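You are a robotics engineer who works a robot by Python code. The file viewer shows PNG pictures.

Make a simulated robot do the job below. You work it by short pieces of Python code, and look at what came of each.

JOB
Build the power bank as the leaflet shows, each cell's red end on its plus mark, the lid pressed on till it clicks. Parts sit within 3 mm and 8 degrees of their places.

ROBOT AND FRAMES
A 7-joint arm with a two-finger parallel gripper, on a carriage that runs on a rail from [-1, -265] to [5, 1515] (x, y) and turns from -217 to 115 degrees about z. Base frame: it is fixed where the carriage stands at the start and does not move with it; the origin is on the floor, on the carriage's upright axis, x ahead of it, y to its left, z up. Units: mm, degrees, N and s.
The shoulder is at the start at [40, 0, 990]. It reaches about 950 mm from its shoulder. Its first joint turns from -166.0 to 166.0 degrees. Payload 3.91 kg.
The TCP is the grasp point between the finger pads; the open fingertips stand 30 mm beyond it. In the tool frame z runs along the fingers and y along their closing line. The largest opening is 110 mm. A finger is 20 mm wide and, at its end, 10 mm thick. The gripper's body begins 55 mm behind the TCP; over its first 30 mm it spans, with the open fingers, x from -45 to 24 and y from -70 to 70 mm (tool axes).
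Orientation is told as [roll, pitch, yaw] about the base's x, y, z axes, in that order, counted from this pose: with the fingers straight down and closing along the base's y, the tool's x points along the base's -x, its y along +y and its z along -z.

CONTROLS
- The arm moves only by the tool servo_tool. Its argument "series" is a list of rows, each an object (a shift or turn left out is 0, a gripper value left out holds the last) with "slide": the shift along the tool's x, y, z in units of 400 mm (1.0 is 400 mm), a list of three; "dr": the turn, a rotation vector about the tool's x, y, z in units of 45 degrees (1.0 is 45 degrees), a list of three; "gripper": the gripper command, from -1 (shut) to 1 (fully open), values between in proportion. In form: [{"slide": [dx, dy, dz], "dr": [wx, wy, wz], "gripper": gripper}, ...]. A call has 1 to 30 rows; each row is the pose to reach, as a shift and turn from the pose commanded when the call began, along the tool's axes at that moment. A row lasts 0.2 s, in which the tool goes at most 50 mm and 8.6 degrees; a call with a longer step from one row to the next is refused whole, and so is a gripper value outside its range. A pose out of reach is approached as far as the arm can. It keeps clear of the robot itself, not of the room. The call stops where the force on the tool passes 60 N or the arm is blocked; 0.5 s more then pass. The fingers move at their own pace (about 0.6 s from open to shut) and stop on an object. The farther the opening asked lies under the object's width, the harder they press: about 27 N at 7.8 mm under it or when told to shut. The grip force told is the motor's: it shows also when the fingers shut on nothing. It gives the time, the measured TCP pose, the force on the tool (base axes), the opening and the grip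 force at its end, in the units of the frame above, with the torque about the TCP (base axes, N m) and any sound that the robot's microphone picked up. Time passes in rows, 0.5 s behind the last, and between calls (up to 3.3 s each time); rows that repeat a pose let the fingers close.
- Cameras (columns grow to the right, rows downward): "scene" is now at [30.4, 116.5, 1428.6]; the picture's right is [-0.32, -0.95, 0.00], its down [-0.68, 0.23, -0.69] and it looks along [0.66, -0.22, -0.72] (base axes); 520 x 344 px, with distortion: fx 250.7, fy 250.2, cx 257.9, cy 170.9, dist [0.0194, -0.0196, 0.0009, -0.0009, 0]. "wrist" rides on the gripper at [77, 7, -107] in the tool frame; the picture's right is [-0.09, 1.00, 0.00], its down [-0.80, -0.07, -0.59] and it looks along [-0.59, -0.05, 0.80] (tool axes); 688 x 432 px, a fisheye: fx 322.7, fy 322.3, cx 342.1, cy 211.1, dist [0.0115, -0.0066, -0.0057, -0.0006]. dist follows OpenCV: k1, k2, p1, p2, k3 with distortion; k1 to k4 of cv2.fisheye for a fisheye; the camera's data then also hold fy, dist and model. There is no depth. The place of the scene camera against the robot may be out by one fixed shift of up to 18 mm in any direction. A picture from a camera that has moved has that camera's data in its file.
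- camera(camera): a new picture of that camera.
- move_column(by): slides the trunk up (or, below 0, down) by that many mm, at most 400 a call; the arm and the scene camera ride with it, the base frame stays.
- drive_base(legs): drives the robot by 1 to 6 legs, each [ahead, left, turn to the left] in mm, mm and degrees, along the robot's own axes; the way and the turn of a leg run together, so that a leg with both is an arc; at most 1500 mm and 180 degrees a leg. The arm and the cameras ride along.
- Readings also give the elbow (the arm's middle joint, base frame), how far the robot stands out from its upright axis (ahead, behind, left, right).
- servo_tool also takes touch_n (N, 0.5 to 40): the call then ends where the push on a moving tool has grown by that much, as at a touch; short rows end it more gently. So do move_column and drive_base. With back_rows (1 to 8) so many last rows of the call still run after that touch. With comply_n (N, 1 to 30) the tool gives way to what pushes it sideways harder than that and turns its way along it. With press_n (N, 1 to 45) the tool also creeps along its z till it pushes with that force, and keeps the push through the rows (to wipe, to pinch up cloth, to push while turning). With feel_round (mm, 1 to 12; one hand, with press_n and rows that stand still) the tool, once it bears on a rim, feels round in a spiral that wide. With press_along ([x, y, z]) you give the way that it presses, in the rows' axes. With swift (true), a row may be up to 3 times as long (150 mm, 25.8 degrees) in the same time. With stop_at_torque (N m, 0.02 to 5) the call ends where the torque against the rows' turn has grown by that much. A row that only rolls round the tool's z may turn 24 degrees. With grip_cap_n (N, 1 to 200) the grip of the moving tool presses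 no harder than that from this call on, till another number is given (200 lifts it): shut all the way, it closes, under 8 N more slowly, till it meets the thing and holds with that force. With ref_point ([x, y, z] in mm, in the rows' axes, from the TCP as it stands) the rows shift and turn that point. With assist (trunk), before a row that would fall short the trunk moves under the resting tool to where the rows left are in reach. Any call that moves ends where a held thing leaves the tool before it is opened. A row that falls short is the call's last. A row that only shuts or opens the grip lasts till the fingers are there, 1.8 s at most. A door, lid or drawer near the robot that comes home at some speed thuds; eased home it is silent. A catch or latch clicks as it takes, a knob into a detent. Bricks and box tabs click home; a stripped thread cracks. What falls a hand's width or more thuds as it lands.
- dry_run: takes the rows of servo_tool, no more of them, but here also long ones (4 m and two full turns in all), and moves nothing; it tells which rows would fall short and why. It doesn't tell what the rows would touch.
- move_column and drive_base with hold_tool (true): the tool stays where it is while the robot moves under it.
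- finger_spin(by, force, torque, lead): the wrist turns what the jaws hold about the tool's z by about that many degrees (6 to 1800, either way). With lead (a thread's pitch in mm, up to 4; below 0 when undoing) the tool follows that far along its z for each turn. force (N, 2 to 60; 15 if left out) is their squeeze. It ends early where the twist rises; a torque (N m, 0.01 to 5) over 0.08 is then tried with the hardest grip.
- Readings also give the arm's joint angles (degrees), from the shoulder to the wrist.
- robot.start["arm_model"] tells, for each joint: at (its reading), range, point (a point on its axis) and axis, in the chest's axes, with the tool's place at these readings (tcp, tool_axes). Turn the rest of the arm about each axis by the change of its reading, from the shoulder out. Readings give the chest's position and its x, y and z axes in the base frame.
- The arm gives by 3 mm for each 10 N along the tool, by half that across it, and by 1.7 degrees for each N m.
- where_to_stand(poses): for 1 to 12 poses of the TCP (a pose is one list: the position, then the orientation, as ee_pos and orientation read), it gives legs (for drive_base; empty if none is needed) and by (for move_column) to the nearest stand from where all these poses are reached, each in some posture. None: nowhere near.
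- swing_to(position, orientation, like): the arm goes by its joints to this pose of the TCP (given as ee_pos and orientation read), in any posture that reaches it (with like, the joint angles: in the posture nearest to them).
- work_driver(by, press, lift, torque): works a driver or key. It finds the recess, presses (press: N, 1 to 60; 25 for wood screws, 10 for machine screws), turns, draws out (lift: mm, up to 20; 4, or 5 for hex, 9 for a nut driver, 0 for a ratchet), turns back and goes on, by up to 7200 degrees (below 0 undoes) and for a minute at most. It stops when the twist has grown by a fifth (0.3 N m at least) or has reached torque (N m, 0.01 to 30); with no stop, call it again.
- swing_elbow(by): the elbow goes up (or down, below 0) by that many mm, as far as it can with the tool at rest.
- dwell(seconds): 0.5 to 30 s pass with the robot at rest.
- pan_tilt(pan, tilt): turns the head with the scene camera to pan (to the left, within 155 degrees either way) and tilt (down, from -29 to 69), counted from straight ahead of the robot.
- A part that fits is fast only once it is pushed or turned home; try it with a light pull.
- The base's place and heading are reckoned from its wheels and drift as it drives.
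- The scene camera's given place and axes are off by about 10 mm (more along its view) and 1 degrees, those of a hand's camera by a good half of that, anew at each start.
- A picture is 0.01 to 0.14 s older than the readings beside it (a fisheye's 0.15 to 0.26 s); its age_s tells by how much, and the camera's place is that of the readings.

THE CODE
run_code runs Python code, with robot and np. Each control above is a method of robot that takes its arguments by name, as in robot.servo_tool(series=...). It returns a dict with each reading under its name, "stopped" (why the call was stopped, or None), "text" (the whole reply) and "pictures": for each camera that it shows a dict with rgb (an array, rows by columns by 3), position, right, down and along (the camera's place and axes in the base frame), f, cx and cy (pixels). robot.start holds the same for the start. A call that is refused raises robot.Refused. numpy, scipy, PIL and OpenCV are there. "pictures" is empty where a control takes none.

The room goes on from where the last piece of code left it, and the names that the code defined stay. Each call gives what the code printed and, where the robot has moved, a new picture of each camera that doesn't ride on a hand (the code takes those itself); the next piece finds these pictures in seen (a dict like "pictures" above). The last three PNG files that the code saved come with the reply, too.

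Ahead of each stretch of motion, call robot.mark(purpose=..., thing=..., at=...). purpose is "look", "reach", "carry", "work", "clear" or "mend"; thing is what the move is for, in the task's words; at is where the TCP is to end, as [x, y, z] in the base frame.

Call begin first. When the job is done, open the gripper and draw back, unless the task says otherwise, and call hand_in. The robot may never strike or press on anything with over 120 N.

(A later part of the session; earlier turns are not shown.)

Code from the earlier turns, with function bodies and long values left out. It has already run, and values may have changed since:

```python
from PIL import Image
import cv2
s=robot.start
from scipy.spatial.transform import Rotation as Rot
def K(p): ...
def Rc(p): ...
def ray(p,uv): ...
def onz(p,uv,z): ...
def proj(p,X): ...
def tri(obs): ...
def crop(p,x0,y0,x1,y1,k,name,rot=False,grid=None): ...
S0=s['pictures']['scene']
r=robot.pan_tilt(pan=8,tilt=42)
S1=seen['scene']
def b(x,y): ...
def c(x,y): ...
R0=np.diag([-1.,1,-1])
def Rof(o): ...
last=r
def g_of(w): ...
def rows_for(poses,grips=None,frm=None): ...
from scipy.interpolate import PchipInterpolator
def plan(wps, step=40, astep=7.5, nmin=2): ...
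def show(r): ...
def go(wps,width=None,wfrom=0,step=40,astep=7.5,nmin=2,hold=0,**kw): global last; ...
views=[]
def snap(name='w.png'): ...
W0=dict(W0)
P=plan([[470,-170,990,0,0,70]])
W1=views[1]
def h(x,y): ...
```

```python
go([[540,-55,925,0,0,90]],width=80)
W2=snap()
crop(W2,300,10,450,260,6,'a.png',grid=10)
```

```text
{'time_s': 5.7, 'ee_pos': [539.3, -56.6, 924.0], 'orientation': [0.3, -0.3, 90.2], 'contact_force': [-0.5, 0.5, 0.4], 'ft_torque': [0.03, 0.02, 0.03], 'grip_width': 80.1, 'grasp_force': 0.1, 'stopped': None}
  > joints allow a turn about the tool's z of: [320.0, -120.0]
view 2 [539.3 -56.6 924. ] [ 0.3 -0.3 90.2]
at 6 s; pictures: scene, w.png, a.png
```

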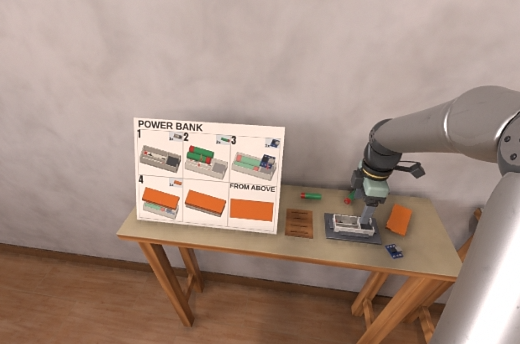

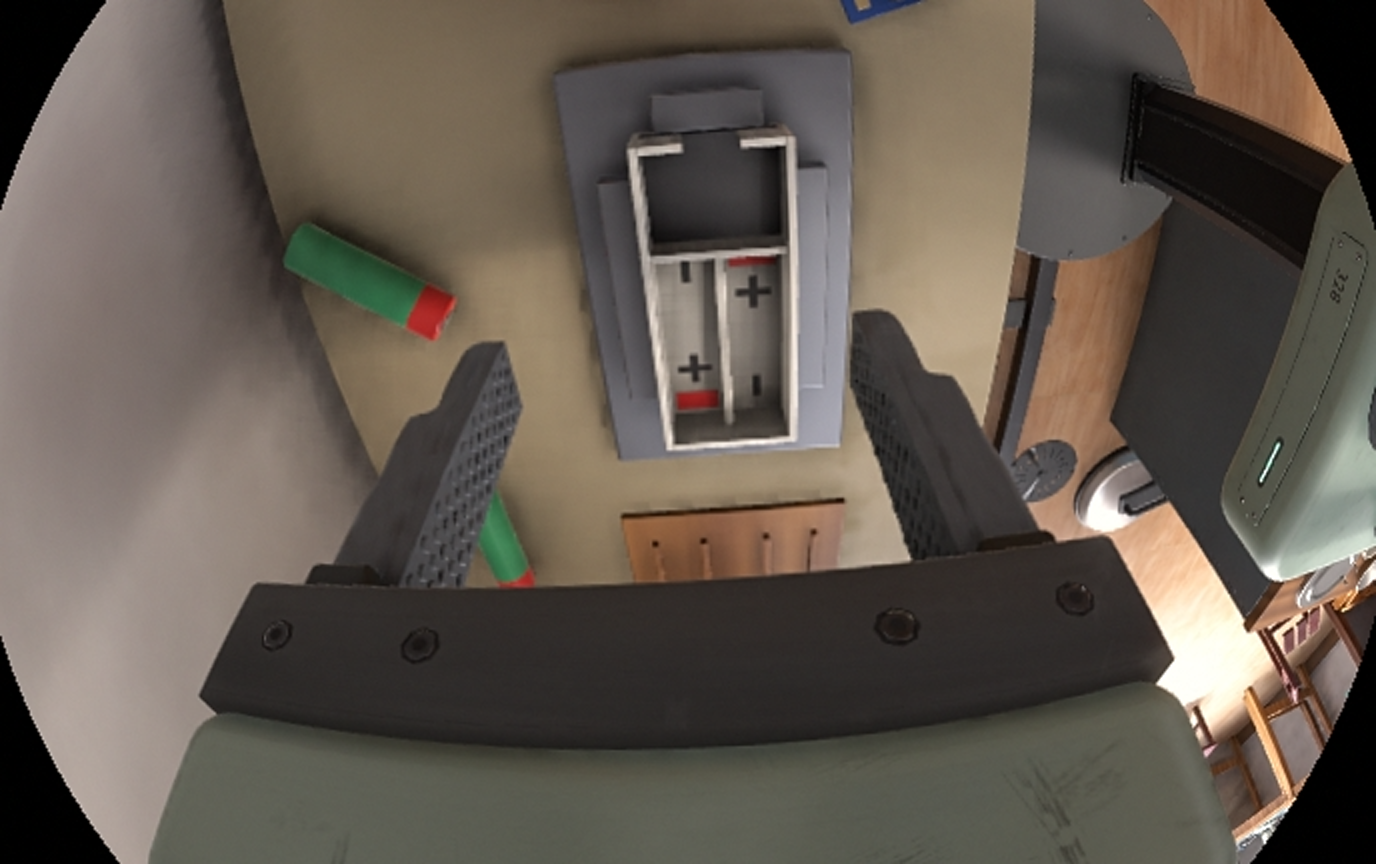

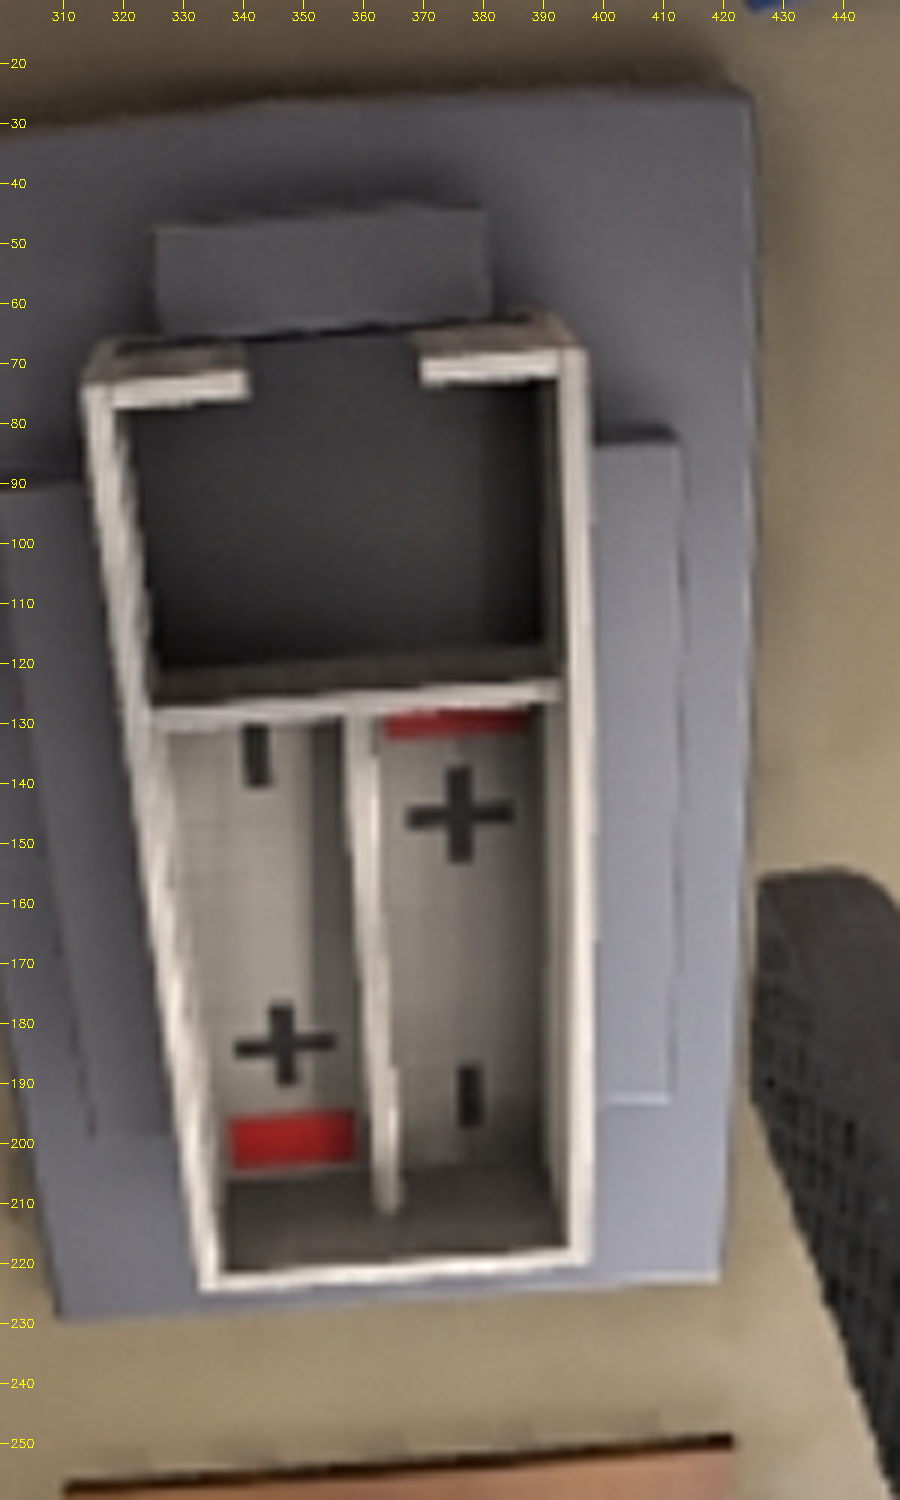

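```python
np.set_printoptions(precision=3,suppress=True)
rr=robot.camera(camera='wrist');print(rr['text'])
for p in views+[dict(rr['pictures']['wrist'],tcp=np.array(rr['ee_pos']),ori=np.array(rr['orientation']))]:
    Q=Rof(p['ori']);print(p['position'],Q.T@(p['position']-p['tcp']),Rot.from_matrix(Q.T@Rc(p)).as_rotvec(degrees=True))
np.set_printoptions(precision=1,suppress=True)
crop(W0,405,160,625,265,7,'a.png',grid=10)
crop(W2,130,95,290,300,7,'b.png',grid=10)
def tile(items,name,k=8):
    ims=[]
    for p,x0,y0,w,hh in items:
        crop(p,x0,y0,x0+w,y0+hh,k,'/tmp/t.png',grid=10);ims.append(np.array(Image.open('/tmp/t.png')))
    Image.fromarray(np.vstack([np.hstack(ims[i:i+2]) for i in range(0,len(ims),2)])).save(name)
tile([(W1,165,160,90,70),(W1,440,145,90,70),(W2,190,160,90,70),(W2,410,145,90,70)],'c.png')
```

```text
taken
Traceback (most recent call last):
  File "code9", line 4, in <module>
    for p in views+[dict(rr['pictures']['wrist'],tcp=np.array(rr['ee_pos']),ori=np.array(rr['orientation']))]:
                                                              ~~^^^^^^^^^^
KeyError: 'ee_pos'
at 6 s; pictures: none, as the robot has not moved
```

```python
for p in views:
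    Q=Rof(p['ori']);print(p['position'],Q.T@(p['position']-p['tcp']),Rot.from_matrix(Q.T@Rc(p)).as_rotvec(degrees=True))
print(rr['pictures']['wrist']['position'], rr['pictures']['wrist']['along'],W2['along'])
np.set_printoptions(precision=1,suppress=True)
W2b=rr['pictures']['wrist']
g=lambda p:cv2.cvtColor(p['rgb'],cv2.COLOR_RGB2GRAY).astype(np.float32)
print(cv2.phaseCorrelate(g(W2)[40:240,290:420],g(W2b)[40:240,290:420]))
crop(W0,405,160,625,265,7,'a.png',grid=10)
crop(W2,130,95,290,300,7,'b.png',grid=10)
def tile(items,name,k=8):
    ims=[]
    for p,x0,y0,w,hh in items:
        crop(p,x0,y0,x0+w,y0+hh,k,'t.bmp',grid=10);ims.append(np.array(Image.open('t.bmp')))
    Image.fromarray(np.vstack([np.hstack(ims[i:i+2]) for i in range(0,len(ims),2)])).save(name)
tile([(W1,165,160,90,70),(W1,440,145,90,70),(W2,190,160,90,70),(W2,410,145,90,70)],'c.png')
```

```text
[ 226.9 -328.2 1235.1] [  76.785    8.547 -107.315] [-27.764 -30.063  91.594]
[ 463.5 -240.4 1091.2] [  77.068    8.1   -104.914] [-27.676 -30.181  91.451]
[ 531.6 -134.1 1029.1] [  76.921    8.523 -105.461] [-27.584 -30.082  91.508]
[ 531.6 -134.1 1029.1] [ 0.045  0.596 -0.802] [ 0.045  0.596 -0.802]
((0.49149804519582574, -0.01680534867770689), 0.9913532822220413)
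at 6 s; pictures: a.png, b.png, c.png
```

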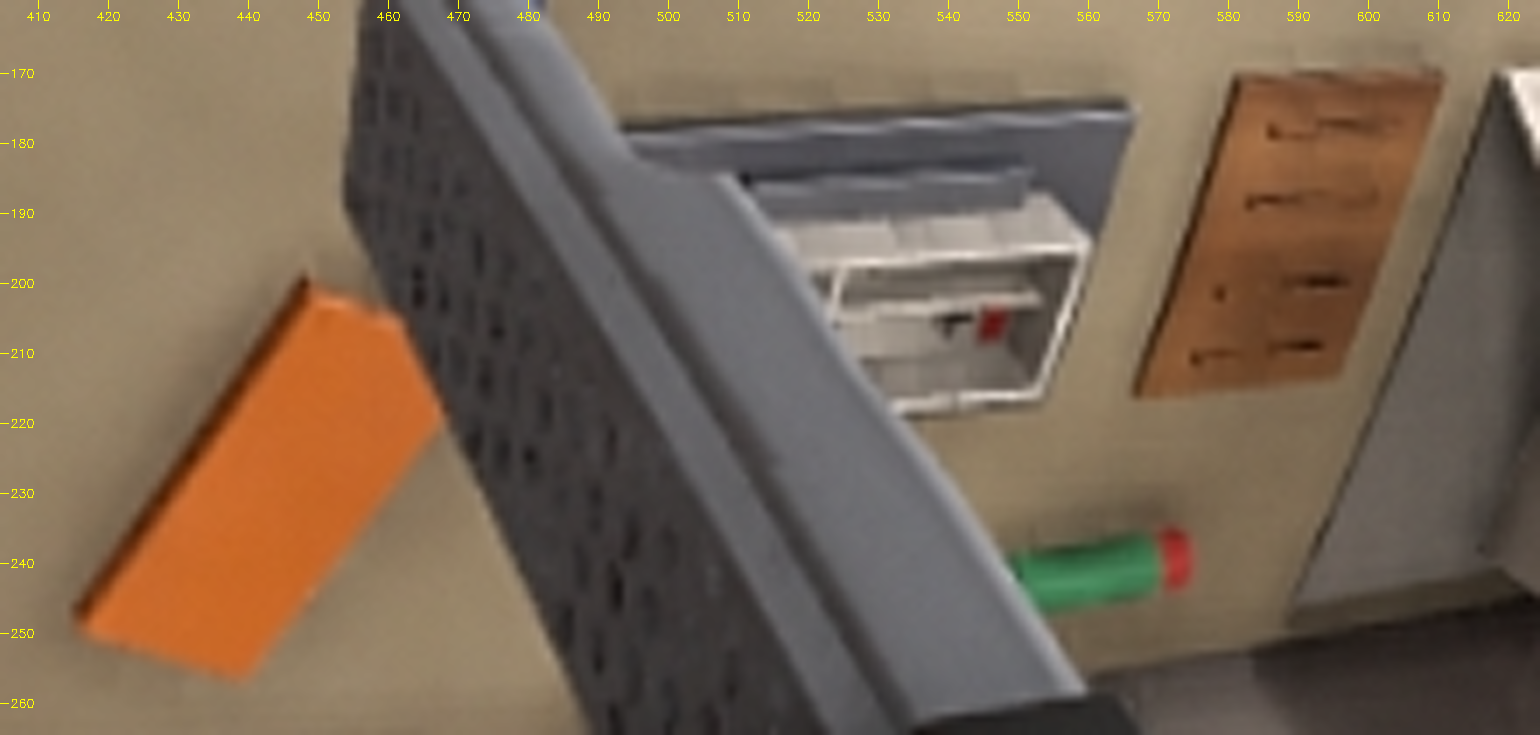

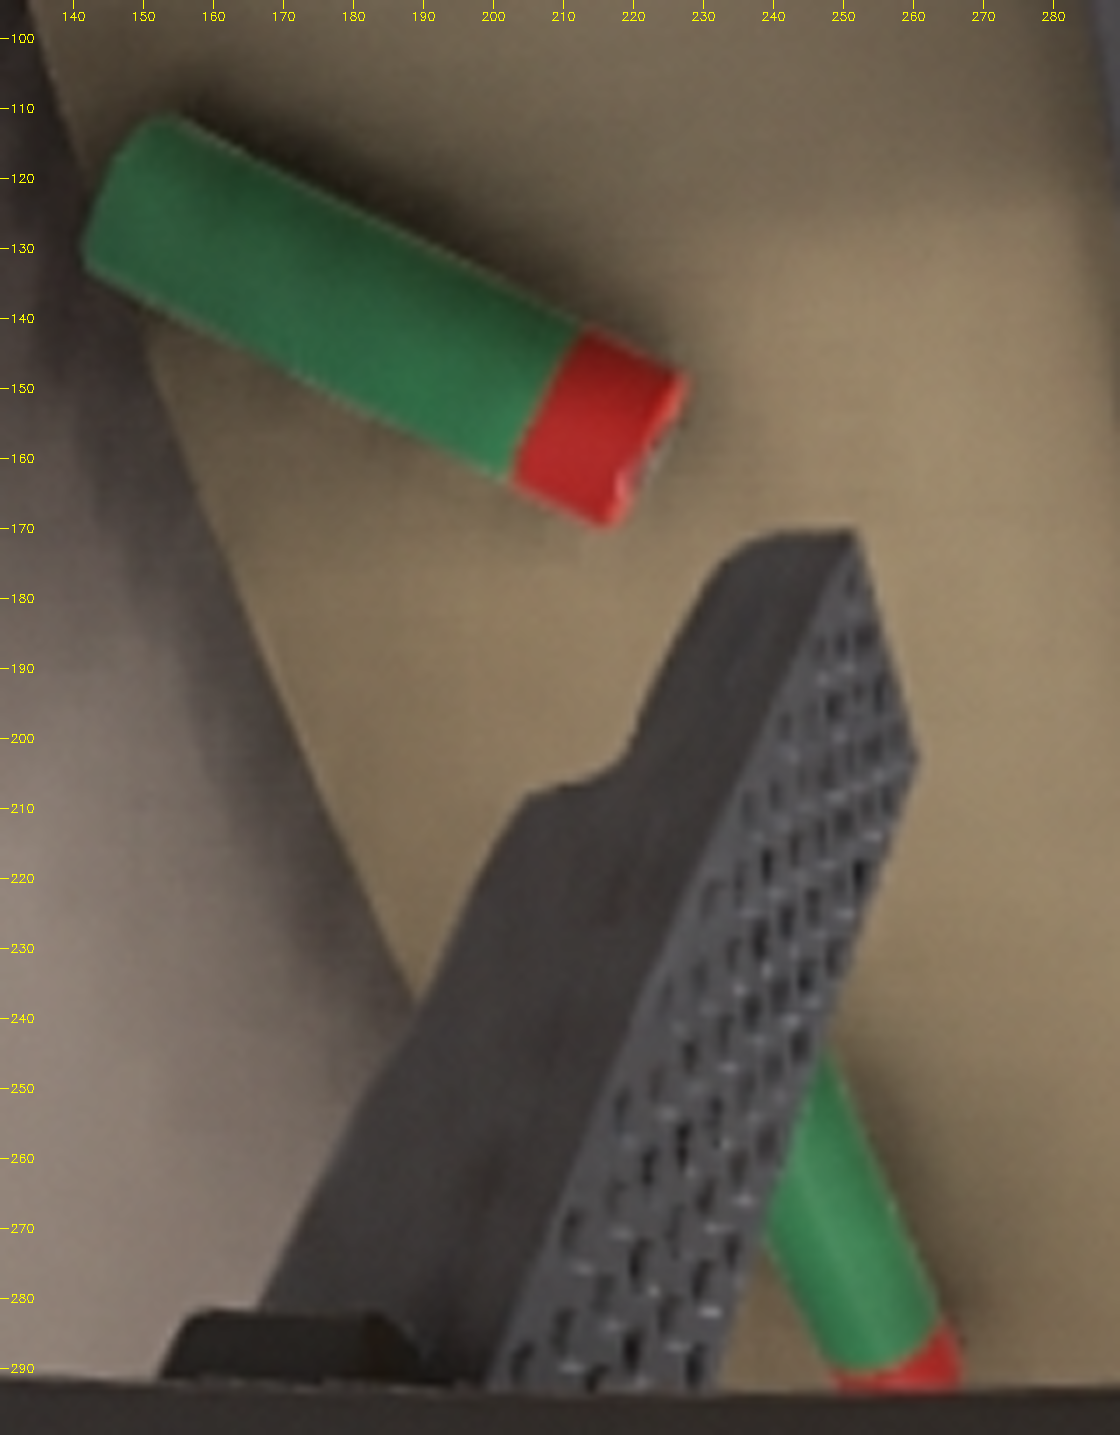

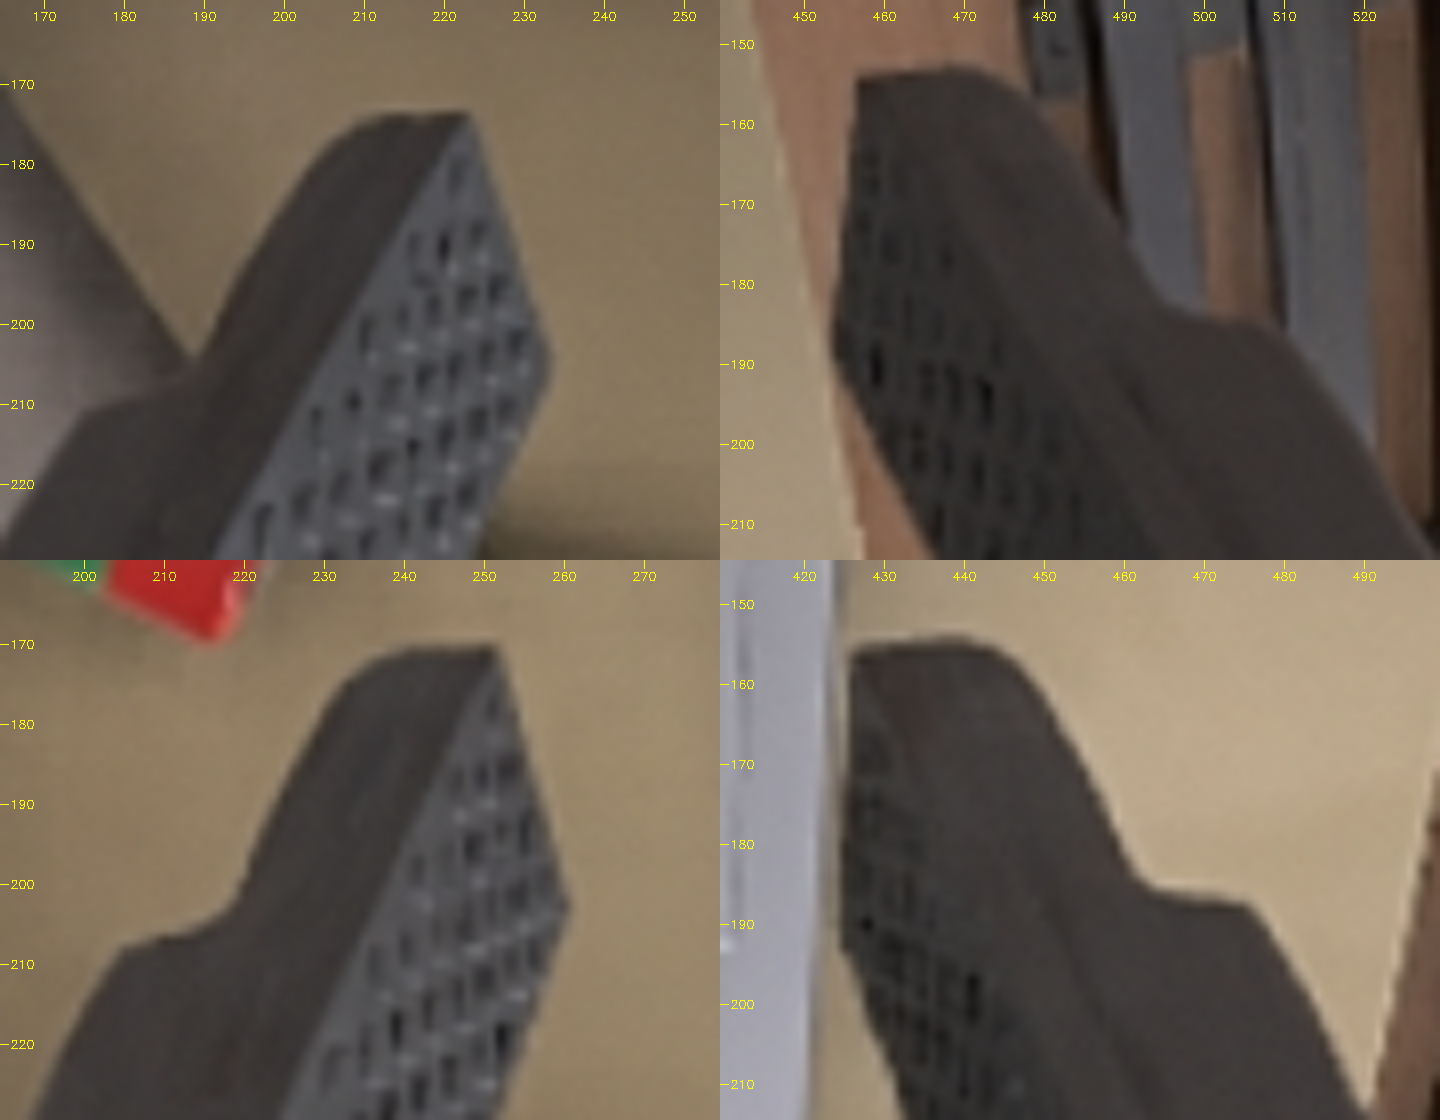

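```python
from scipy.optimize import least_squares
AM=s['arm_model']
def fk(q):
    T=np.eye(4)
    for a,q0,pt,ax in zip(q,AM['at'],AM['point'],AM['axis']):
        R=Rot.from_rotvec(np.array(ax)/np.linalg.norm(ax)*np.radians(a-q0)).as_matrix();M=np.eye(4);M[:3,:3]=R;M[:3,3]=np.array(pt)-R@pt;T=T@M
    return T[:3,:3]@AM['tcp']+T[:3,3]+[0,0,990],T[:3,:3]@np.array(AM['tool_axes']).T
def eul(Q): return Rot.from_matrix(Q@R0.T).as_euler('xyz',degrees=True)
# commanded poses so far
C=[(np.array([304.5,-336.7,1128.3]),R0.copy())]
for v,t in((W0,[490,-170,985,0,0,75]),(W1,[540,-55,925,0,0,90])):
    Qm=Rof(v['ori']);P,Q=C[-1];C.append((P+Q@Qm.T@(np.array(t[:3])-v['tcp']),Q@Qm.T@Rof(t[3:])))
np.set_printoptions(precision=2,suppress=True)
for v,cc in zip(views,C): v['cmd']=cc;print(cc[0],eul(cc[1]),v['tcp'],v['ori'])
P,Q=fk(last['joint angles']);print('fk',P,eul(Q),last['chest position'],last['joint angles'],last['trunk travel left (down, up)'])
cmd=C[-1]
def cv_(x0,y0,k): return lambda x,y:(x0+x/k-.5,y0+y/k-.5)
a0=cv_(405,160,7);a1=cv_(270,135,8);a2=cv_(300,10,6);b1=cv_(335,75,14);c1=cv_(170,75,9)
OBS={
 'case_fl':{0:a0(1043,402),1:a1(625,1130),2:a2(201,1292)},
 'case_nl':{0:a0(1091,240),1:a1(951,1046),2:a2(590,1262)},
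 'case_fr':{1:a1(308,537),2:a2(81,383)},
 'case_nr':{1:a1(695,416),2:a2(586,347)},
 'notch_f':{1:a1(440,519),2:a2(250,397)},
 'notch_n':{1:a1(566,478),2:a2(421,385)},
 'plus_f':{1:a1(652,909),2:a2(285,1045)},
 'plus_n':{1:a1(738,710),2:a2(460,815)},
 'minus_n':{1:a1(824,912),2:a2(470,1096)},
 'red_f':{0:a0(991,322),1:a1(681,979),2:a2(292,1140)},
 'plate_nl':{0:a0(1135,116),1:a1(1114,994),2:a2(720,1281)},
 'plate_fl':{1:a1(534,1143),2:a2(58,1322)},
 'plate_nr':{1:a1(802,93),2:a2(753,97)},
 'plate_fr':{1:a1(86,342),2:h(555,74)},
 'blk_n1':{1:a1(820,408),2:a2(680,443)},
 'blk_n2':{0:a0(1030,184),1:a1(997,890),2:a2(670,1103)},
 'blk_r1':{1:a1(334,368),2:a2(155,230)},
 'blk_r2':{1:a1(590,283),2:a2(487,210)},
 'lid_fl':{0:a0(244,684),1:c1(132,592)},
 'lid_fr':{0:a0(80,631),1:c1(84,136)},
 'lid_nr':{0:a0(312,293),1:c1(1194,161)},
 'wood_nr':{0:a0(1240,77),1:a1(1190,1123),2:a2(733,1447)},
 'wood_fr':{0:a0(1138,399),2:a2(65,1496)},
 'brd_fl':{1:b1(470,852),2:h(851,24)},
 'tab_fr':{0:(372,276),1:h(198,108)},
}
f1=cv_(165,160,8);f2=cv_(440-90,145,8);f3=cv_(190,160-70,8);f4=cv_(410-90,145-70,8)
FING=[(110.3,-1,1,f1(470,112)),(110.3,-1,-1,f1(555,364)),(110.3,1,1,f2(857,77)),(110.3,1,-1,f2(831,350)),
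      (80.1,-1,1,f3(499,643)),(80.1,-1,-1,f3(572,908)),(80.1,1,1,f4(850,650)),(80.1,1,-1,f4(839,938))]
HE0=(np.array([77,7.8,-106.3]),Rot.from_rotvec([-27.67,-30.11,91.52],degrees=True).as_matrix())
def rv(x): return Rot.from_rotvec(x,degrees=True).as_matrix()
def cam(P,Q,HE,base=W0):
    R=Q@HE[1];d={k:base[k] for k in('f','fy','cx','cy','dist','model','rgb')}
    d.update(position=P+Q@HE[0],right=R[:,0],down=R[:,1],along=R[:,2]);return d
def prior(v):
    Q=Rof(v['ori']);Qc=Rc(v)@HE0[1].T;Pc=v['position']-Qc@HE0[0]
    Ps=[v['tcp'],Pc];Qs=[Q,Qc]
    if v.get('cmd') is not None: Ps.append(v['cmd'][0]);Qs.append(v['cmd'][1])
    return np.mean(Ps,axis=0),Rot.from_matrix(Qs).mean().as_matrix()
def bundle(verbose=True):
    global HE,PT,VP,VC,FW
    names=list(OBS);vs=sorted({i for o in OBS.values() for i in o});pr={i:prior(views[i]) for i in vs}
    X0=np.array([tri([(views[i],u) for i,u in OBS[n].items()])[0] for n in names])
    def un(x):
        he=(HE0[0]+x[:3],rv(x[3:6])@HE0[1]);fw=x[6:9]
        vp={i:(pr[i][0]+x[9+6*j:12+6*j],rv(x[12+6*j:15+6*j])@pr[i][1]) for j,i in enumerate(vs)}
        return he,fw,vp,x[9+6*len(vs):].reshape(-1,3)
    def res(x):
        he,fw,vp,X=un(x);r=[x[:3]/4,x[3:6]/.6,[fw[0]/2,fw[1]/.5,fw[2]/.5]]
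        for j in range(len(vs)): r+=[x[9+6*j:12+6*j]/.5,x[12+6*j:15+6*j]/.12]
        ct=cam(np.zeros(3),np.eye(3),he)
        r.append(((proj(ct,[[sx*(10+fw[0]),sy*(w/2+fw[1]),30+fw[2]] for w,sy,sx,u in FING])-[f[3] for f in FING])/.5).ravel())
        for i in vs:
            idx=[k for k,n in enumerate(names) if i in OBS[n]]
            r.append(((proj(cam(*vp[i],he),X[idx])-[OBS[names[k]][i] for k in idx])/.35).ravel())
        return np.concatenate(r)
    o=least_squares(res,np.r_[np.zeros(9+6*len(vs)),X0.ravel()],loss='soft_l1',f_scale=2)
    HE,FW,VP,X=un(o.x);PT=dict(zip(names,X));VC={i:cam(*VP[i],HE,views[i]) for i in vs}
    sd=np.sqrt(np.diag(np.linalg.inv(o.jac.T@o.jac)))
    print('he',o.x[:9],'sd',sd[:9],'cost',o.cost);print(o.x[9:9+6*len(vs)].reshape(-1,6))
    n0=9+6*len(vs);print('fing',o.fun[n0:n0+2*len(FING)]*.5)
    if verbose:
        for k,n in enumerate(names): print(n,X[k],sd[n0+3*k:n0+3*k+3],[round(float(np.linalg.norm(proj(VC[i],X[k])[0]-u)),1) for i,u in OBS[n].items()])
bundle()
```

```text
[ 304.5 -336.7 1128.3] [0. 0. 0.] [ 303.7 -336.8 1127.8] [-0.1  0.   0.1]
[ 491.09 -169.98  985.79] [ 0.03 -0.1  74.9 ] [ 491.7 -168.2  986.3] [-0.1  0.  74.8]
[539.09 -56.56 924.66] [ 0.1  -0.13 90.1 ] [539.3 -56.6 924. ] [ 0.3 -0.3 90.2]
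fk [539.25 -56.1  923.78] [ 0.3  -0.25 90.23] [0.5, 0.6, 990.0] [23.0, 26.4, 21.1, 102.5, -11.2, 53.5, -87.4] [-435.0, 155.0]
he [ 0.43  1.02  5.56  0.24  0.14  0.25 -0.39  0.64 -0.07] sd [0.77 0.52 1.11 0.15 0.15 0.12 0.13 0.38 0.5 ] cost 17.94148062249198
[[-0.06  0.05  0.05 -0.02  0.   -0.01]
 [ 0.05  0.   -0.25  0.01  0.06 -0.  ]
 [ 0.01 -0.05  0.19  0.01 -0.05  0.04]]
fing [ 0.01 -0.3  -0.16  0.29  0.24  0.14 -0.13  0.56  0.17  0.07  0.11 -0.01
  0.06  0.05 -0.34 -1.  ]
case_fl [549.73   6.95 848.72] [0.64 1.42 1.89] [0.6, 0.2, 0.1]
case_nl [503.81   8.49 846.5 ] [0.56 1.2  1.65] [0.1, 0.3, 0.2]
case_fr [549.63 -98.53 849.35] [0.54 0.88 1.79] [0.3, 0.2]
case_nr [504.   -98.24 848.63] [0.48 0.82 1.64] [0.4, 0.2]
notch_f [534.66 -95.73 849.58] [0.5  0.86 1.73] [0.2, 0.1]
notch_n [519.36 -95.76 849.6 ] [0.48 0.84 1.68] [0.2, 0.1]
plus_f [537.95 -14.43 829.9 ] [0.6  1.48 2.25] [0.0, 0.0]
plus_n [516.26 -42.35 829.04] [0.54 1.14 1.96] [0.1, 0.1]
minus_n [516.29  -5.   829.34] [0.57 1.48 2.15] [0.1, 0.1]
red_f [538.18  -1.5  830.91] [0.61 1.27 1.86] [0.3, 0.1, 0.0]
plate_nl [482.72  30.13 825.1 ] [0.63 1.26 1.72] [0.2, 0.3, 0.3]
plate_fl [572.01  29.19 825.32] [0.99 2.54 3.1 ] [0.0, 0.0]
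plate_nr [ 482.63 -119.66  825.02] [0.52 0.76 1.65] [0.2, 0.1]
plate_fr [ 570.57 -119.99  827.63] [0.64 0.85 1.87] [0.2, 0.1]
blk_n1 [492.46 -84.81 833.32] [0.51 0.86 1.69] [0.0, 0.0]
blk_n2 [492.85  -6.71 836.17] [0.57 1.14 1.69] [0.5, 0.6, 0.3]
blk_r1 [ 542.45 -110.14  834.94] [0.53 0.83 1.77] [0.0, 0.0]
blk_r2 [ 511.09 -109.73  834.43] [0.5 0.8 1.7] [0.5, 0.3]
lid_fl [ 641.36 -190.86  825.32] [2.8  1.2  4.02] [0.0, 0.0]
lid_fr [ 620.96 -235.36  821.68] [2.14 0.9  3.47] [0.2, 0.1]
lid_nr [ 519.37 -186.28  824.08] [0.8  0.86 2.33] [0.2, 0.1]
wood_nr [477.24  68.06 819.  ] [0.7  1.51 1.85] [0.3, 0.6, 0.2]
wood_fr [577.55  68.33 819.17] [0.98 2.07 2.34] [0.3, 0.1]
brd_fl [ 481.23 -128.37  820.62] [0.52 0.75 1.65] [0.1, 0.0]
tab_fr [ 688.45 -314.72  815.32] [2.9  1.17 3.5 ] [0.2, 0.1]
at 6 s; pictures: none, as the robot has not moved
```

```python
def ortho(p,O,U,V,nu,nv):
    uu,vv=np.meshgrid(np.arange(nu),np.arange(nv));X=np.array(O)+uu[...,None]*np.array(U)+vv[...,None]*np.array(V)
    m=proj(p,X.reshape(-1,3)).reshape(nv,nu,2).astype(np.float32)
    return cv2.remap(p['rgb'],m[...,0],m[...,1],cv2.INTER_CUBIC)
print('far edge',onz(VC[2],[h(224,0),h(275,220),h(340,392),h(375,468)],817))
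ims=[ortho(VC[i],[700,300,1150],[0,-1.5,0],[0,0,-1.5],540,260) for i in range(3)]+[ortho(S1,[690,300,1150],[0,-1.5,0],[0,0,-1.5],540,260)]
def enh(a):
    g=a.astype(np.float32).mean(2);return np.clip(128+14*(cv2.GaussianBlur(g,(0,0),1.5)-cv2.GaussianBlur(g,(0,0),12)),0,255).astype(np.uint8)
Image.fromarray(np.vstack([np.hstack([a,np.dstack([enh(a)]*3)]) for a in ims])).save('a.png')
Image.fromarray(np.hstack([ortho(VC[i],[560,-108,849],[-.125,0,0],[0,.125,0],530,1000) for i in (1,2)])).save('b.png')
crop(seen['scene'],330,100,450,250,8,'c.png',grid=10)
```

```text
far edge [[ 687.92 -178.14  817.  ]
 [ 689.7   -89.74  817.  ]
 [ 689.31  -10.62  817.  ]
 [ 688.75   31.84  817.  ]]
at 6 s; pictures: a.png, b.png, c.png
```

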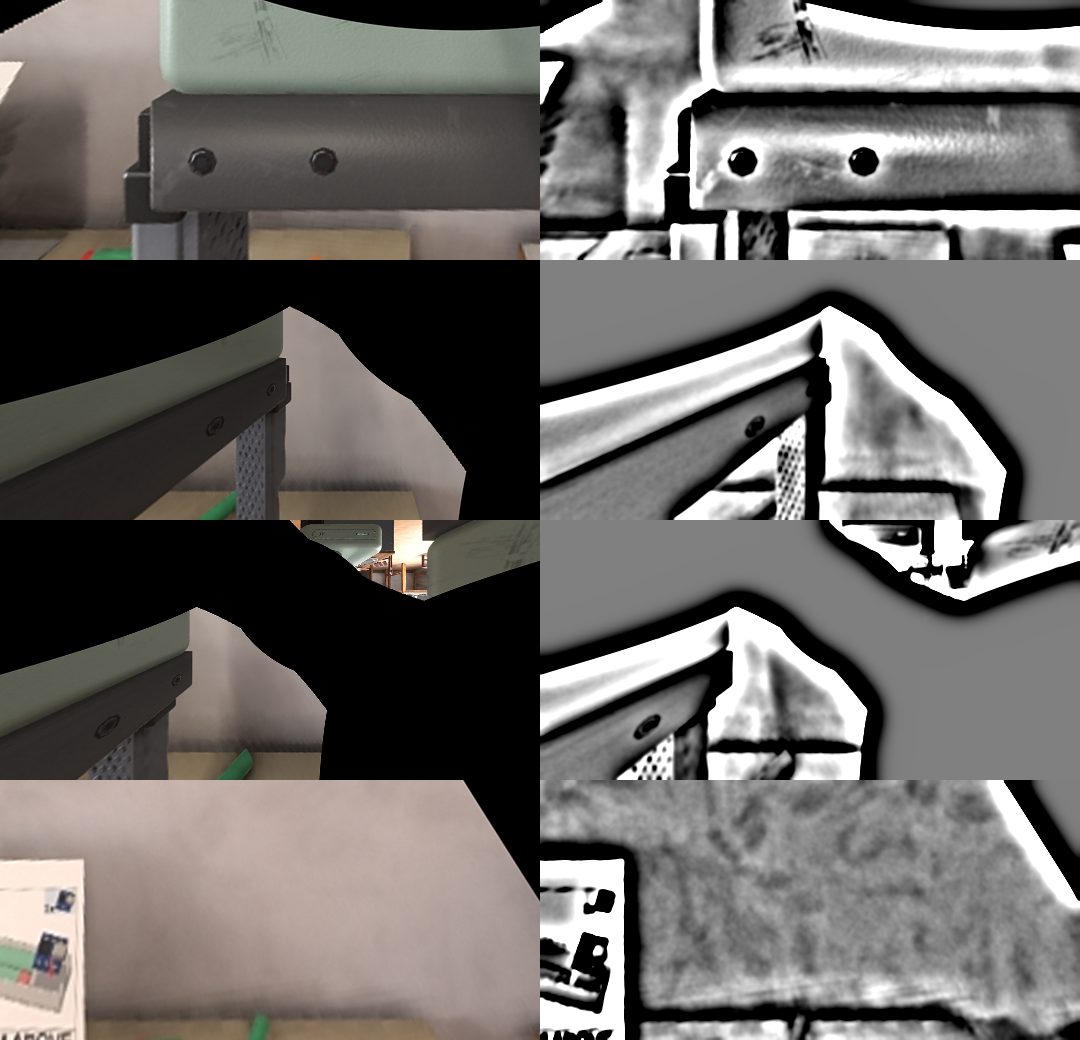

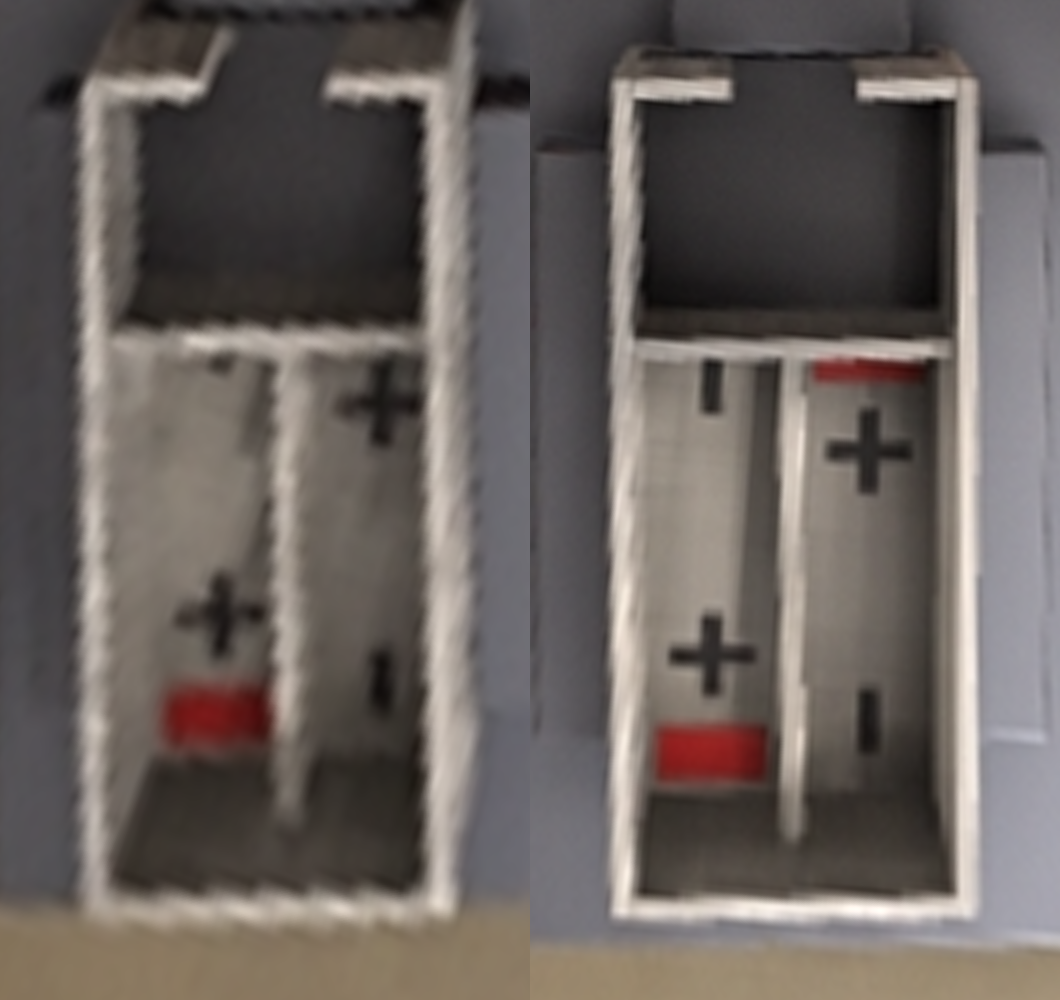

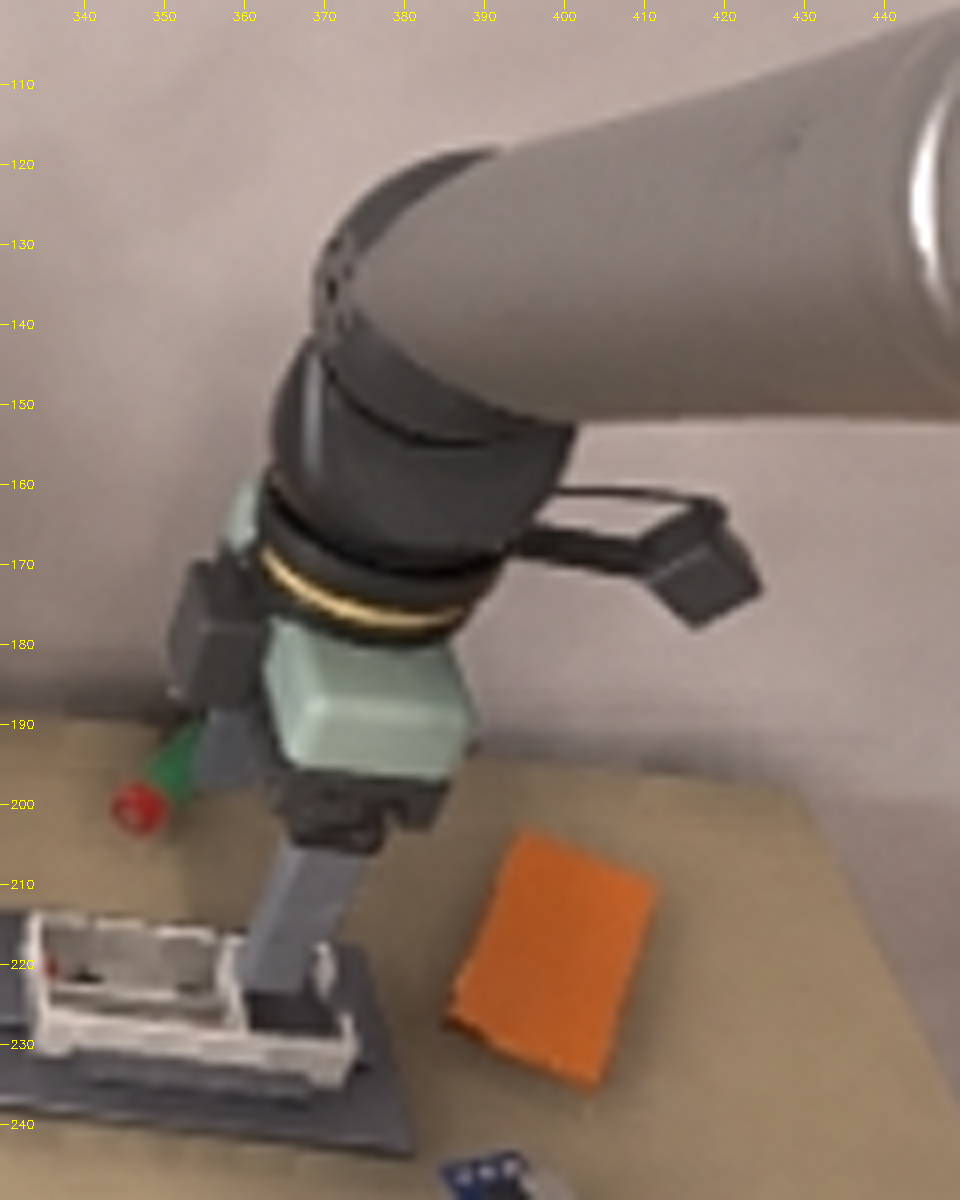

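```python
CT=cam(np.zeros(3),np.eye(3),HE)
def onpl(p,uv,ax,val):
    d=ray(p,uv);o=np.array(p['position'],float);return o+d*((val-o[ax])/d[:,ax])[:,None]
for xx in(24,20): print(onpl(CT,[h(255,585),h(200,695),h(1113,538),h(1173,655),h(185,750),h(150,860),h(1200,720),h(1245,860)],0,xx))
print('finger side',onpl(CT,[f4(850,650),f4(960,636),f4(1020,660),f4(1145,883),f4(1255,905),f4(1398,1110)],0,10))
b2=cv_(130,95,7)
print('cell2',onz(VC[2],[b2(165,112),b2(84,266),b2(689,375),b2(612,530)],826))
print('cell1',onz(VC[2],[b2(826,1048),b2(764,1240),b2(945,1325),b2(832,1378)],826),onz(VC[0],[a0(1180,528),a0(1182,590),a0(1015,550),a0(1040,612)],826))
print('divider end',tri([(VC[0],a0(1041,297)),(VC[1],a1(776,1025)),(VC[2],a2(388,1213))]))
print('divider',onpl(VC[2],[a2(388,1213)],1,5.2),onpl(VC[1],[a1(776,1025)],1,5.2))
print('floor',onpl(VC[2],[a2(300,1178),a2(470,1168)],1,5.2))
print('cross wall top',tri([(VC[1],a1(600,698)),(VC[2],a2(352,704))]))
print('cross',onz(VC[2],[a2(352,693),a2(352,715)],847))
print('board floor',onpl(VC[2],[a2(352,658)],1,-64.5))
crop(W0,240,60,440,160,7,'a.png',grid=10)
```

```text
[[ 24.   -53.14 -56.87]
 [ 24.   -53.29 -74.64]
 [ 24.    54.48 -56.96]
 [ 24.    54.12 -74.24]
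 [ 24.   -51.87 -82.23]
 [ 24.   -51.27 -96.78]
 [ 24.    53.75 -82.39]
 [ 24.    53.03 -98.4 ]]
[[ 20.   -57.78 -53.59]
 [ 20.   -57.94 -72.69]
 [ 20.    57.9  -53.69]
 [ 20.    57.51 -72.25]
 [ 20.   -56.42 -80.84]
 [ 20.   -55.77 -96.48]
 [ 20.    57.12 -81.02]
 [ 20.    56.34 -98.22]]
finger side [[ 10.    40.49  29.23]
 [ 10.    47.32  30.27]
 [ 10.    50.03  26.92]
 [ 10.    49.84   2.85]
 [ 10.    54.84   0.28]
 [ 10.    55.87 -16.57]]
cell2 [[669.03 -87.9  826.  ]
 [685.78 -73.47 826.  ]
 [618.74 -49.78 826.  ]
 [632.36 -33.34 826.  ]]
cell1 [[627.86  40.36 826.  ]
 [646.91  74.27 826.  ]
 [625.82  92.39 826.  ]
 [645.89 103.46 826.  ]] [[622.24  99.12 826.  ]
 [647.91 111.2  826.  ]
 [622.37  37.66 826.  ]
 [648.5   56.55 826.  ]]
divider end (array([527.24,   6.89, 836.16]), [0.21267494755082836, 0.13339583033850816, 0.17350099761510362])
divider [[527.21   5.2  838.15]] [[526.94   5.2  837.8 ]]
floor [[537.67   5.2  829.64]
 [516.59   5.2  830.1 ]]
cross wall top (array([527.55, -63.33, 846.32]), [0.08250542112508812, 0.08250542112480316])
cross [[527.55 -64.82 847.  ]
 [527.7  -62.49 847.  ]]
board floor [[527.09 -64.5  836.3 ]]
at 6 s; pictures: a.png
```

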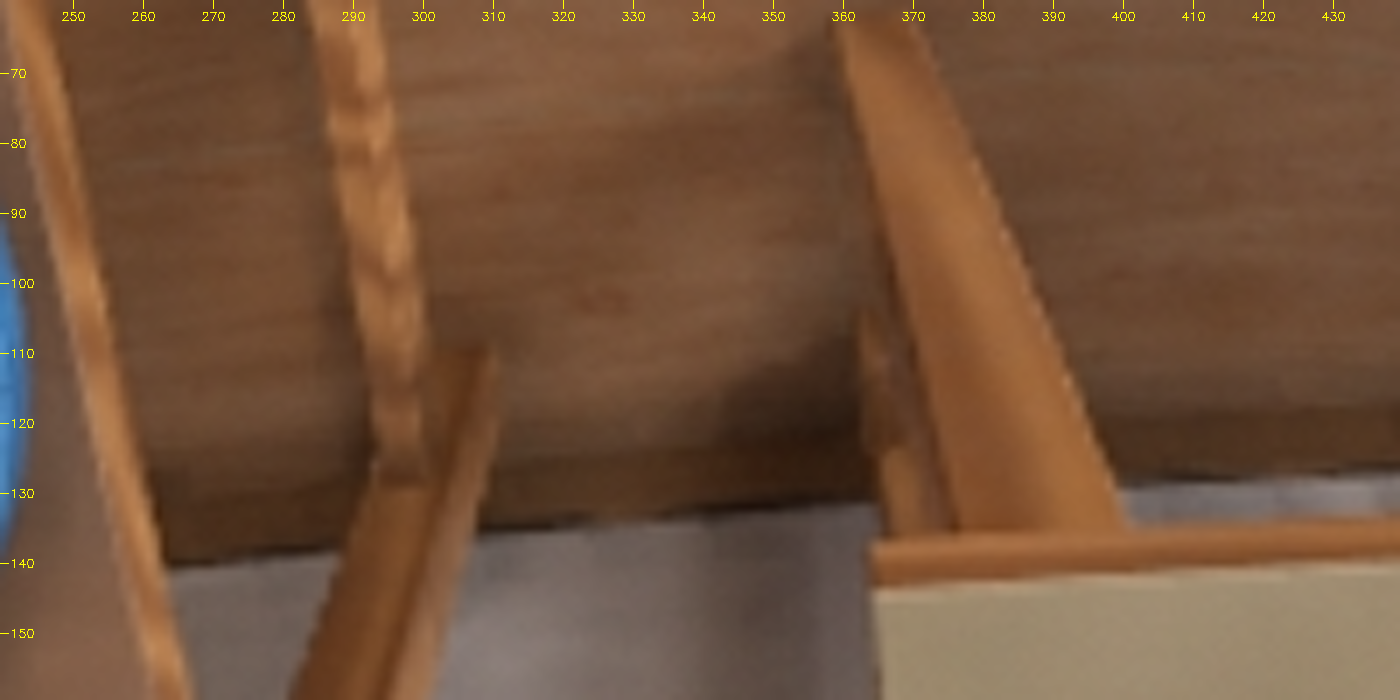

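```python
print(onz(VC[0],[(320,124.6),(350,121.5),(420,118.5)],0))
for z in (60,70,80): print(z,onz(VC[0],[(320,135.3),(350,132.3),(420,127.8)],z))
def cellmask(p):
    a=p['rgb'].astype(float);R,G,B=a[...,0],a[...,1],a[...,2]
    return ((G>1.25*R)&(G>1.25*B)&(G>35))|((R>1.9*G)&(R>1.9*B)&(R>70)&(G<1.5*B+8))
from scipy import ndimage as ni
def cellpts(p,seed,k=4):
    big={'rgb':cv2.resize(p['rgb'],None,fx=k,fy=k,interpolation=cv2.INTER_CUBIC)}
    m=ni.binary_closing(cellmask(big),iterations=2*k);l,n=ni.label(m);m=ni.binary_fill_holes(l==l[int(seed[1]*k),int(seed[0]*k)])
    cs,_=cv2.findContours(m.astype(np.uint8),cv2.RETR_EXTERNAL,cv2.CHAIN_APPROX_NONE);cc=max(cs,key=len)[:,0,:].astype(float)
    return (cc[::3]+.5)/k-.5
def cyl_outline(p,c,az,el=0,r=9.2,L=65):
    u=np.array([np.cos(np.radians(az))*np.cos(np.radians(el)),np.sin(np.radians(az))*np.cos(np.radians(el)),np.sin(np.radians(el))]);v=np.cross([0,0,1],u);v/=np.linalg.norm(v);w=np.cross(u,v)
    t=np.linspace(0,2*np.pi,72,endpoint=False);ring=r*(np.outer(np.cos(t),v)+np.outer(np.sin(t),w))
    return np.vstack([c+u*L/2+ring,c-u*L/2+ring])
def cylres(p,pts,c,az,el=0,r=9.2,L=65):
    c=np.array(c,float);a=c-p['position'];D=np.linalg.norm(a);a/=D;e1=np.cross(a,p['down']);e1/=np.linalg.norm(e1);e2=np.cross(a,e1)
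    f=lambda d:np.c_[d@e1,d@e2]/(d@a)[:,None]*322
    from scipy.spatial import ConvexHull
    H=ConvexHull(f(cyl_outline(p,c,az,el,r,L)-p['position']));q=f(ray(p,pts))
    return (q@H.equations[:,:2].T+H.equations[:,2]).max(1)
p2=cellpts(W2,(180,140));p1=cellpts(W1,(240,244));p1=p1[p1[:,0]>226]
o=least_squares(lambda x:np.r_[cylres(VC[2],p2,x[:3],x[3],0,x[4],x[5]),cylres(VC[1],p1,x[:3],x[3],0,x[4],x[5])],[651,-61,826,142,9.2,65],loss='soft_l1',f_scale=.5)
print(o.x,np.std(o.fun));CELL2=o.x
p2=cellpts(W2,(250,272));p2=p2[(p2[:,1]<291)&((p2[:,1]>273)|(p2[:,0]>250))];p0=cellpts(W0,(560,241));p0=p0[p0[:,0]>554]
o=least_squares(lambda x:np.r_[cylres(VC[2],p2,[x[0],x[1],826],x[2]),cylres(VC[0],p0,[x[0],x[1],826],x[2])],[636,70,90],loss='soft_l1',f_scale=.5)
print(o.x,np.std(o.fun));CELL1=o.x
```

```text
[[ 687.63 -464.59    0.  ]
 [ 685.58 -343.04    0.  ]
 [ 690.88  -58.23    0.  ]]
60 [[ 709.91 -463.42   60.  ]
 [ 708.14 -345.93   60.  ]
 [ 707.43  -70.77   60.  ]]
70 [[ 705.78 -462.26   70.  ]
 [ 704.02 -345.77   70.  ]
 [ 703.32  -72.97   70.  ]]
80 [[ 701.65 -461.1    80.  ]
 [ 699.9  -345.61   80.  ]
 [ 699.21  -75.16   80.  ]]
[649.06 -62.49 830.   142.9    8.52  62.44] 0.2902953701952763
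[636.91  69.85  92.55] 0.4972670269934786
at 6 s; pictures: none, as the robot has not moved
```

```python
def plan(wps,step=40,astep=7.5,nmin=2):
    W=np.array([list(cmd[0])+list(eul(cmd[1]))]+[list(w) for w in wps],float)
    W[:,5]=np.degrees(np.unwrap(np.radians(W[:,5])))
    m=lambda D:np.maximum(np.linalg.norm(np.diff(D[:,:3],axis=0),axis=1)/step,np.linalg.norm(np.diff(D[:,3:],axis=0),axis=1)/astep)+1e-9
    t=np.r_[0,np.cumsum(m(W)+1e-6)]; f=PchipInterpolator(t,W)
    tt=np.linspace(0,t[-1],600);c=np.r_[0,np.cumsum(m(f(tt)))]
    n=max(nmin,int(np.ceil(c[-1]+1.4)));v=np.ones(n)
    if n>=4: v[0]=v[-1]=.45;v[1]=v[-2]=.85
    elif n==3: v[0]=v[-1]=.6
    X=f(np.interp(np.cumsum(v)/v.sum()*c[-1],c,tt))
    return [(x[:3],Rof(x[3:])) for x in X]
def meas():
    P,Q=fk(last['joint angles']);P=P+[0,0,last['chest position'][2]-990]
    return (P+last['ee_pos'])/2,Rot.from_matrix([Q,Rof(last['orientation'])]).mean().as_matrix()
def run(P,G=None,**kw):
    global last,cmd
    last=robot.servo_tool(series=rows_for(P,G,frm=cmd),**kw)
    cmd=(np.array(P[-1][0],float),P[-1][1]) if last['stopped'] is None else meas()
    show(last);print('cmd',cmd[0],eul(cmd[1]),'fk',fk(last['joint angles'])[0],'chest',last['chest position'],'elbow',last['elbow']);return last
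def go(wps,width=None,wfrom=0,step=40,astep=7.5,nmin=2,hold=0,**kw):
    P=plan(wps,step,astep,nmin);P+=[P[-1]]*hold
    return run(P,[g_of(width) if (width is not None and i>=wfrom) else None for i in range(len(P))],**kw)
_snap=snap
def snap(name='w.png',free=True):
    p=_snap(name);p['cmd']=cmd if free else None;i=len(views)-1;VP[i]=prior(p);VC[i]=cam(*VP[i],HE,p);print('prior',VP[i][0],eul(VP[i][1]));return p
def pose(point,Q,tp):
    "TCP pose that puts tool point tp at the given base point"
    return list(np.array(point,float)-Q@np.array(tp,float))+list(eul(Q))
Q1=rv([0,-6,0])@Rof([0,0,92])
robot.mark(purpose='reach',thing='first cell',at=[round(float(v)) for v in pose([637,70,826],Q1,[0,0,26])[:3]])
pre=pose([636,68,826],Q1,[0,0,66]);print(pre)
go([pre],width=40,step=35)
W3=snap()
```

```text
[np.float64(629.1011214243349), np.float64(68.0), np.float64(891.638445094306), np.float64(-5.996371600740799), np.float64(0.20901493779188518), np.float64(91.98905261553062)]
{'time_s': 7.3, 'ee_pos': [629.0, 69.4, 891.1], 'orientation': [-5.7, 0.0, 91.8], 'contact_force': [-0.5, 0.2, 0.3], 'ft_torque': [0.0, 0.02, 0.02], 'grip_width': 39.9, 'grasp_force': 0.1, 'stopped': None}
  > joints allow a turn about the tool's z of: [300.0, -120.0]
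cmd [629.1   68.   891.64] [-6.    0.21 91.99] fk [628.97  69.42 891.3 ] chest [0.5, 0.6, 990.0] elbow [300.3, -16.4, 1267.4]
view 3 [629.   69.4 891.1] [-5.7  0.  91.8]
prior [629.22  68.73 891.49] [-5.83  0.04 91.88]
at 7 s; pictures: scene, w.png
```

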